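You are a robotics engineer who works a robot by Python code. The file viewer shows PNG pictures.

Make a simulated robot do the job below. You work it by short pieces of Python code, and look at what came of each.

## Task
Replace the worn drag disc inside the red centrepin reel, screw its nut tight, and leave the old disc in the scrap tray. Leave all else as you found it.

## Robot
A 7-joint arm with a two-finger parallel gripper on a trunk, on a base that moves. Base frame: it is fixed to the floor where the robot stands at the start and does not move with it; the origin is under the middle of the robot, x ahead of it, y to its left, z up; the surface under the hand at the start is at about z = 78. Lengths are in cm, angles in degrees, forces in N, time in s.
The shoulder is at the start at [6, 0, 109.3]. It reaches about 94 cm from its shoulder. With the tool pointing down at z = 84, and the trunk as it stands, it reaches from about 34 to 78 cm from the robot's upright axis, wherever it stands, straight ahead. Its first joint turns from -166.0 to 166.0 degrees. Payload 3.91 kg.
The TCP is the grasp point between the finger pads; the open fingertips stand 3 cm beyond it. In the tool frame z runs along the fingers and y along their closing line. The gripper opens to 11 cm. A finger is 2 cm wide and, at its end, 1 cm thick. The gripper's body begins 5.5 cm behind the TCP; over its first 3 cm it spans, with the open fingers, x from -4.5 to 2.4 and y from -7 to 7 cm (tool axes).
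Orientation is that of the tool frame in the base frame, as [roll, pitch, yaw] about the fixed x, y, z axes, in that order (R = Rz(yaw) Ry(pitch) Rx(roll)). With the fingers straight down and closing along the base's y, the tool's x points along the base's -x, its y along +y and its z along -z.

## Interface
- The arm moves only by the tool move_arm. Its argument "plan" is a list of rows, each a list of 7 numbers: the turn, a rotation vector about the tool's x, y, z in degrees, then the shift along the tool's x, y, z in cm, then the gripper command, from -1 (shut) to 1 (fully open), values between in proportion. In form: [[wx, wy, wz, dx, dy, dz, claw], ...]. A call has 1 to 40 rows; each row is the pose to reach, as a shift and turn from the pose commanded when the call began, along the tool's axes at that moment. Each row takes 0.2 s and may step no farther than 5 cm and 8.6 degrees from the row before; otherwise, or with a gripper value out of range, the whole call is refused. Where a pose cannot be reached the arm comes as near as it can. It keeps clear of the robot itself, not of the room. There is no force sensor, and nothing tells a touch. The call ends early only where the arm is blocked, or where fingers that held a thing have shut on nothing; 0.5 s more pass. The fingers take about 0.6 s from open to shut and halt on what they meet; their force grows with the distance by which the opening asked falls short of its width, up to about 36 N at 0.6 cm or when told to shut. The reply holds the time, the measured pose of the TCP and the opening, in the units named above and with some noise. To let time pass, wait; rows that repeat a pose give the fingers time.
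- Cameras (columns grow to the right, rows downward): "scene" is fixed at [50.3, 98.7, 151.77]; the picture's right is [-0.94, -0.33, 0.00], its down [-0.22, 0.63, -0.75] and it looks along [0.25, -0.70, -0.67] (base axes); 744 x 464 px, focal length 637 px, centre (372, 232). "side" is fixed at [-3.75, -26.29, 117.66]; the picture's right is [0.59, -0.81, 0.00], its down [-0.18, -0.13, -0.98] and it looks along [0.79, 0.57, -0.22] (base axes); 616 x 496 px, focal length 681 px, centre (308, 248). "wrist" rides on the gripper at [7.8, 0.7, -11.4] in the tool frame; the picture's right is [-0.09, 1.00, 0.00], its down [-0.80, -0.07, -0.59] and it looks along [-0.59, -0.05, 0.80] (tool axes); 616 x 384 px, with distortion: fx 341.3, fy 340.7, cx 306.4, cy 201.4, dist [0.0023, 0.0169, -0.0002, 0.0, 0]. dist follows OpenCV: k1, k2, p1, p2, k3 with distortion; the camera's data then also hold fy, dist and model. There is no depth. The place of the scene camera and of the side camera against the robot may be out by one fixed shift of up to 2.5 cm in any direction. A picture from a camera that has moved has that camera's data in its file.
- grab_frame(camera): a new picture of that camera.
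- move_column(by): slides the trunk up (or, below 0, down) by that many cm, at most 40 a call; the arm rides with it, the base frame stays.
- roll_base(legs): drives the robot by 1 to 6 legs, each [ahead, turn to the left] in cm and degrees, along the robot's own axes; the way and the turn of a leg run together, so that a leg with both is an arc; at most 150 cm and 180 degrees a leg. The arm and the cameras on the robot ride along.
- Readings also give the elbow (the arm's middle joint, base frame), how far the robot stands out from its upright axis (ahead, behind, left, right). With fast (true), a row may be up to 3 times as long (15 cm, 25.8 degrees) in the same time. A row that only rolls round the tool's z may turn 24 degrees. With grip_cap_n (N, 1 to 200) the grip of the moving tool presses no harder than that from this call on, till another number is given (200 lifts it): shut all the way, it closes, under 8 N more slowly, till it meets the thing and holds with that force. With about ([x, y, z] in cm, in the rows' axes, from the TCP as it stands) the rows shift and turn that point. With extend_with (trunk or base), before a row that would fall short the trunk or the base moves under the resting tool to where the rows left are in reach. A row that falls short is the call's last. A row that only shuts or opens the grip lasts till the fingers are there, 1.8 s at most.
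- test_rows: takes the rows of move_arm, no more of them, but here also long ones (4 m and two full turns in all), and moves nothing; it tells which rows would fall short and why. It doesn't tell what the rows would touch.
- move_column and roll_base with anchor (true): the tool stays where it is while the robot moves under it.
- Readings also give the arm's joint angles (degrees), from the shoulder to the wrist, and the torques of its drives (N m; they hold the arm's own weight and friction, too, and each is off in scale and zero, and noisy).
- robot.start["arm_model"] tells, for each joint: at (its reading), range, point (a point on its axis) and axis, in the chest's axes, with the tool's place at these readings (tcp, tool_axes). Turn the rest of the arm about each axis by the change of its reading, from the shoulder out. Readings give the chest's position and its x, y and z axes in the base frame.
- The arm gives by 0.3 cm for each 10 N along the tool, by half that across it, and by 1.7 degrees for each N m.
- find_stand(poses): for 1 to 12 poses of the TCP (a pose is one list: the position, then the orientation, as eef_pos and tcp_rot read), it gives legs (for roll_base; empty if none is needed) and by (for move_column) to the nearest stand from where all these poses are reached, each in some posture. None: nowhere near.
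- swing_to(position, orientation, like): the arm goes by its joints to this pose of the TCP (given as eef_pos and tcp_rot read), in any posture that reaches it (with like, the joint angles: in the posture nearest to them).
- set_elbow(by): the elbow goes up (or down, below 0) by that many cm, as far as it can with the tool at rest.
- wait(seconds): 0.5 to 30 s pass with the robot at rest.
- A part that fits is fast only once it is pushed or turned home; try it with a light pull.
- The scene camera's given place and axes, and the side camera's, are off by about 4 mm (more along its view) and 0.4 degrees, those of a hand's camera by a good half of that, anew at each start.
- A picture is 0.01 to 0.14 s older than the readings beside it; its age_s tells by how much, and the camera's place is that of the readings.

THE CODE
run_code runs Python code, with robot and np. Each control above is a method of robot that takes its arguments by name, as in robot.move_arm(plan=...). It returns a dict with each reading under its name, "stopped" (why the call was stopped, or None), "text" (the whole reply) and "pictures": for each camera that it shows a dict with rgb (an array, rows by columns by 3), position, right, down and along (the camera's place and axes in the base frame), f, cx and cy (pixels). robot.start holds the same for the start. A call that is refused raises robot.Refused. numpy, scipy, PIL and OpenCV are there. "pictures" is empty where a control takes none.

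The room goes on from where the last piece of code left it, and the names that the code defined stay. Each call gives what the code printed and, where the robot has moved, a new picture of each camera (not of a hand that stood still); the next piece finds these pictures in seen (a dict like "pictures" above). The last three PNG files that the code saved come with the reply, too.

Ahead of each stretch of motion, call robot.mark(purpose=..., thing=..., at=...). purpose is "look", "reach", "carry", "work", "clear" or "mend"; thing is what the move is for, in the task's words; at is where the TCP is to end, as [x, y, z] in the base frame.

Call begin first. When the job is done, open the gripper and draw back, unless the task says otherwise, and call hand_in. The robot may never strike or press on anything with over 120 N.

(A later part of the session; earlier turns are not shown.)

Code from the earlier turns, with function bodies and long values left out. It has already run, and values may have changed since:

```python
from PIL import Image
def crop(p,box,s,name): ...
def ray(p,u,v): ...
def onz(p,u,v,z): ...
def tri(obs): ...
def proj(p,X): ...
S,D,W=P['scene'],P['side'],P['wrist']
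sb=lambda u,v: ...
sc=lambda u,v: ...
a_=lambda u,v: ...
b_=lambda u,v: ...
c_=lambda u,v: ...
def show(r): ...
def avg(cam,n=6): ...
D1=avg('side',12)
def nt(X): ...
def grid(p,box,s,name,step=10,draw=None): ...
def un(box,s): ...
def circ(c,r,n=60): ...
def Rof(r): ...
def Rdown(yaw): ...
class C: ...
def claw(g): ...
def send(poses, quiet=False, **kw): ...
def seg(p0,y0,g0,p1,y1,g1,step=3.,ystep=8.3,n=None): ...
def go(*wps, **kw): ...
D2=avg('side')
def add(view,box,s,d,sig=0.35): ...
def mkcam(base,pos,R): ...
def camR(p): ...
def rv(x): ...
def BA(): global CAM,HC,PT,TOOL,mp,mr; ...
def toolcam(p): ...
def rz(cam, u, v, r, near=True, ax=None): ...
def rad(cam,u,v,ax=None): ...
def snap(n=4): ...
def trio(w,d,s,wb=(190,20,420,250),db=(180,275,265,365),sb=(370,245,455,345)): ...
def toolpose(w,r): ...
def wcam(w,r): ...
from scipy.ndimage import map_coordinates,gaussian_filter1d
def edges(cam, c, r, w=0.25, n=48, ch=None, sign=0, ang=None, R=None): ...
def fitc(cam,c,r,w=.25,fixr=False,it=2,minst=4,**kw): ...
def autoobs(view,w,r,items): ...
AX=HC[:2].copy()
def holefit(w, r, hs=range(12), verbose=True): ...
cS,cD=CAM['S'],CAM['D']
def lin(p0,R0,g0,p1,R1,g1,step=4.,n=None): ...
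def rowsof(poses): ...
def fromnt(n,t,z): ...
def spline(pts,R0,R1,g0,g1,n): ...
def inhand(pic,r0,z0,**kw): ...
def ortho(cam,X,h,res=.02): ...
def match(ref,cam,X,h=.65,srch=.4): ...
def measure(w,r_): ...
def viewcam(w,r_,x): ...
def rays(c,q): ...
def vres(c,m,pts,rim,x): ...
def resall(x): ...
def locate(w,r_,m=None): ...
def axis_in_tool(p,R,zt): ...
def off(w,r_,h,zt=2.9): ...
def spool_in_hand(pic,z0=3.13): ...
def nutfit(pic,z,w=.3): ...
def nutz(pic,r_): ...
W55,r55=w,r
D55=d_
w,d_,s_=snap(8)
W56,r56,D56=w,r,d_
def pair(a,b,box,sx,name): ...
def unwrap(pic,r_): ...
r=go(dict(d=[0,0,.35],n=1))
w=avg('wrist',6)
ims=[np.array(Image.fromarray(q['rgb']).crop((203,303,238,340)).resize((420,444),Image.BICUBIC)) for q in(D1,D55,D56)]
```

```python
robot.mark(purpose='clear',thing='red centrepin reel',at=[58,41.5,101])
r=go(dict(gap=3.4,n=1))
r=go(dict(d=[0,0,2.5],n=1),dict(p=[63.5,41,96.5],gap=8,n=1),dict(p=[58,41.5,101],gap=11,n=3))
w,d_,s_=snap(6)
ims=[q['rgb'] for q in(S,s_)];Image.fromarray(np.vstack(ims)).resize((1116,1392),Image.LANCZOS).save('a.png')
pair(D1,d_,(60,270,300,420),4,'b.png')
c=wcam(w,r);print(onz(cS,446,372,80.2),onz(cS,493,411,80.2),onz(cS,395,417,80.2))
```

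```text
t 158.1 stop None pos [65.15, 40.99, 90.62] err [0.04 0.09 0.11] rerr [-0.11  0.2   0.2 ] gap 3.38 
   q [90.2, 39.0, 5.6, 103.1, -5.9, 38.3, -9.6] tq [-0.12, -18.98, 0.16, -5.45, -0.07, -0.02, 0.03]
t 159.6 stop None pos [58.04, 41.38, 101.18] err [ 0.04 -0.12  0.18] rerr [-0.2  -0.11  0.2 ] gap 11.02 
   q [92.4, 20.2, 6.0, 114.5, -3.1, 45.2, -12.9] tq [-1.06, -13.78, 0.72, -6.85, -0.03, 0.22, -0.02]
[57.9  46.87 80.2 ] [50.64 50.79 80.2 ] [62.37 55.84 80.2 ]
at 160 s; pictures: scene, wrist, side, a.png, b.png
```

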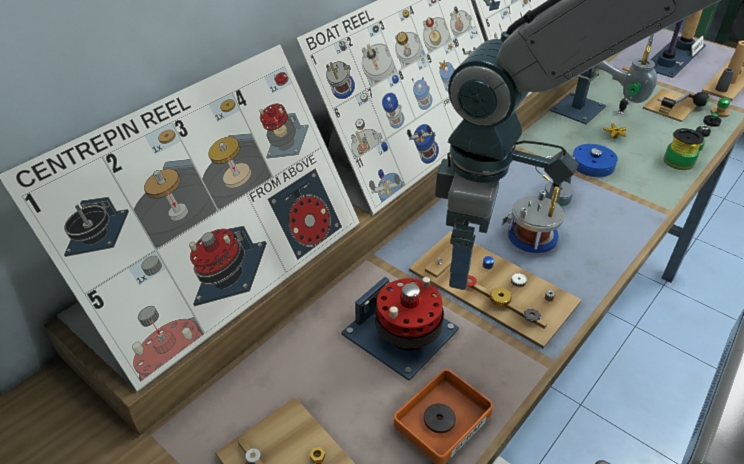

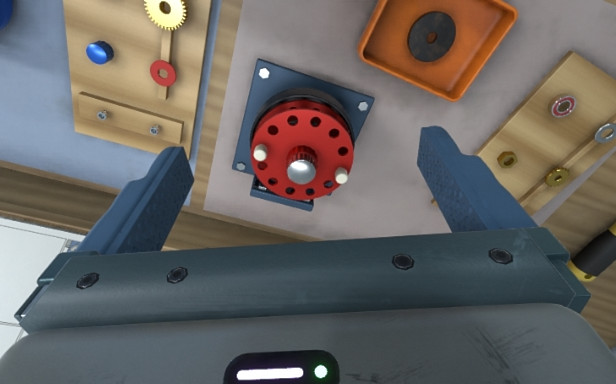

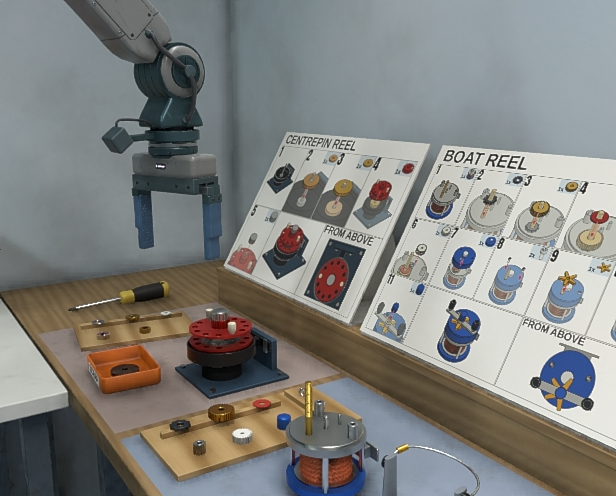

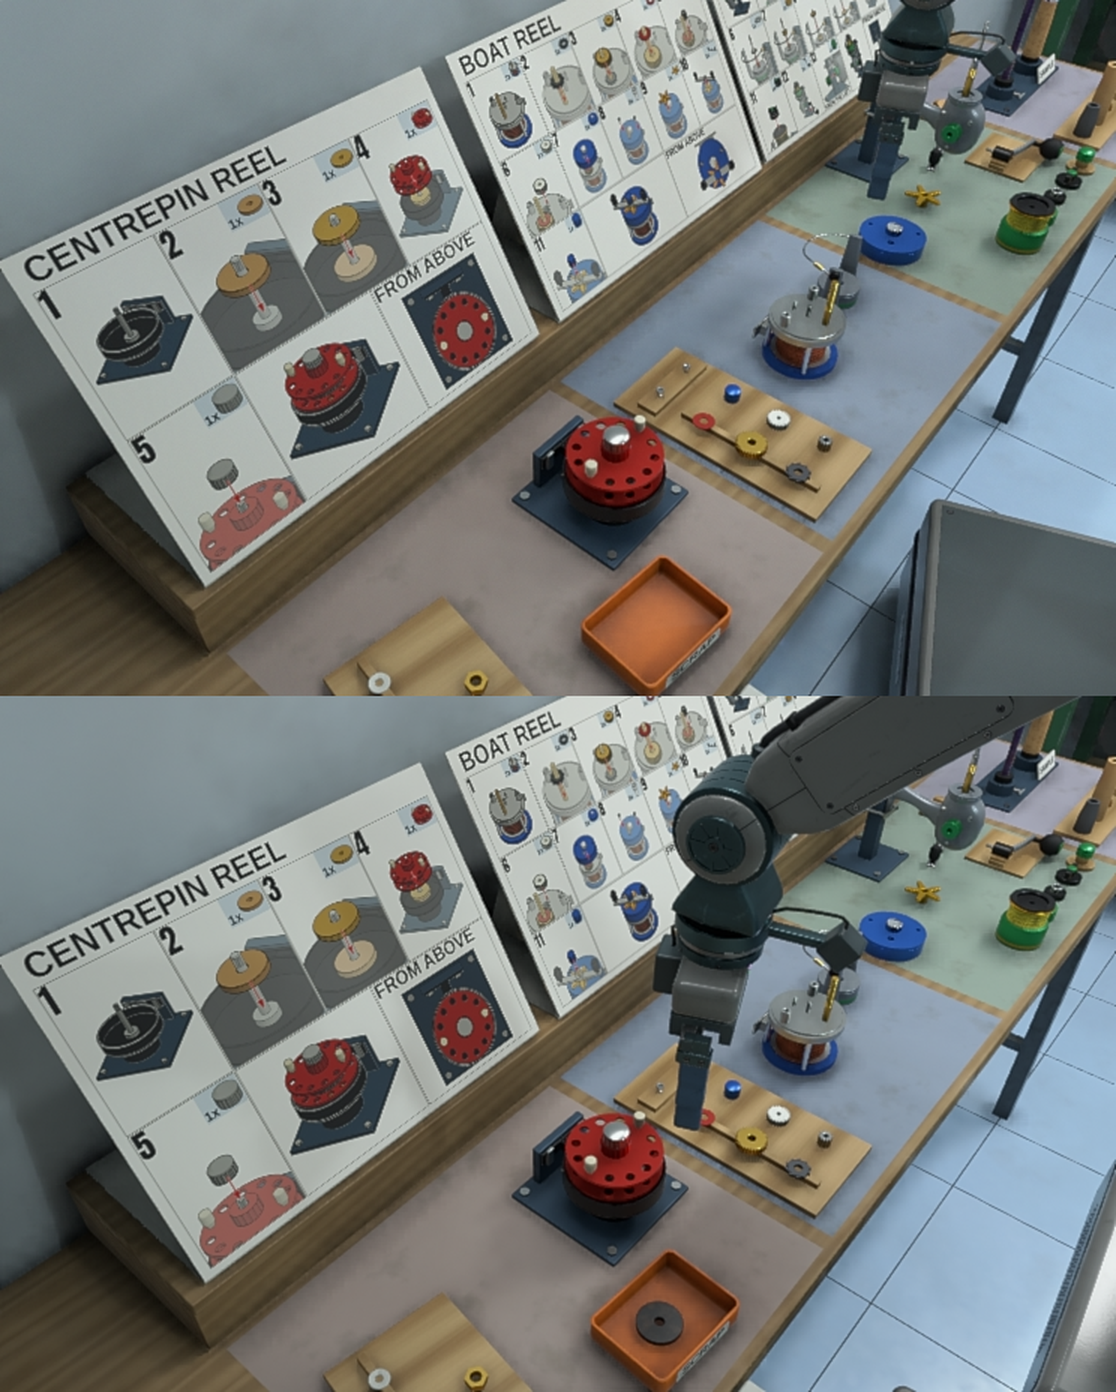

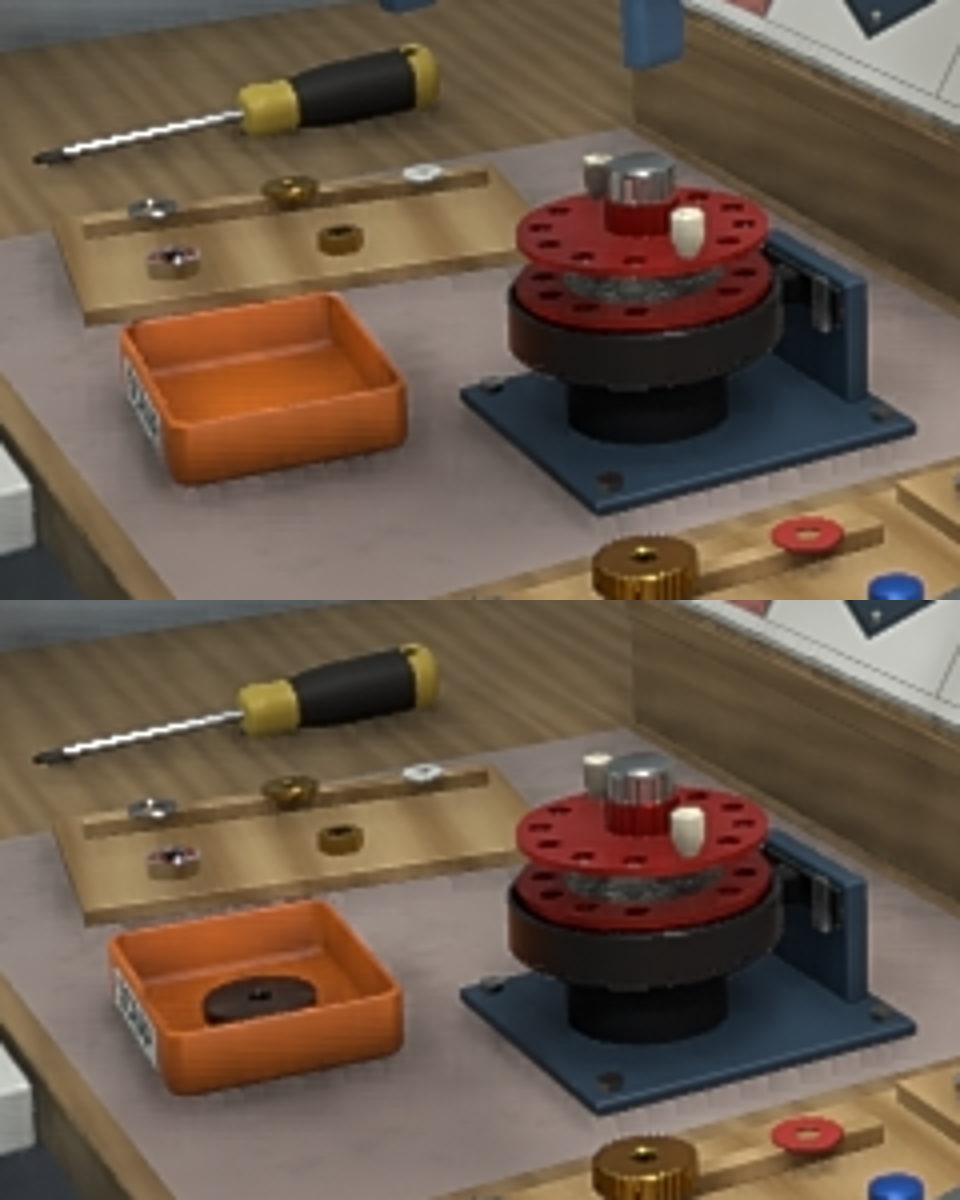

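Request:
hand_in()

```text
Handed in.
```

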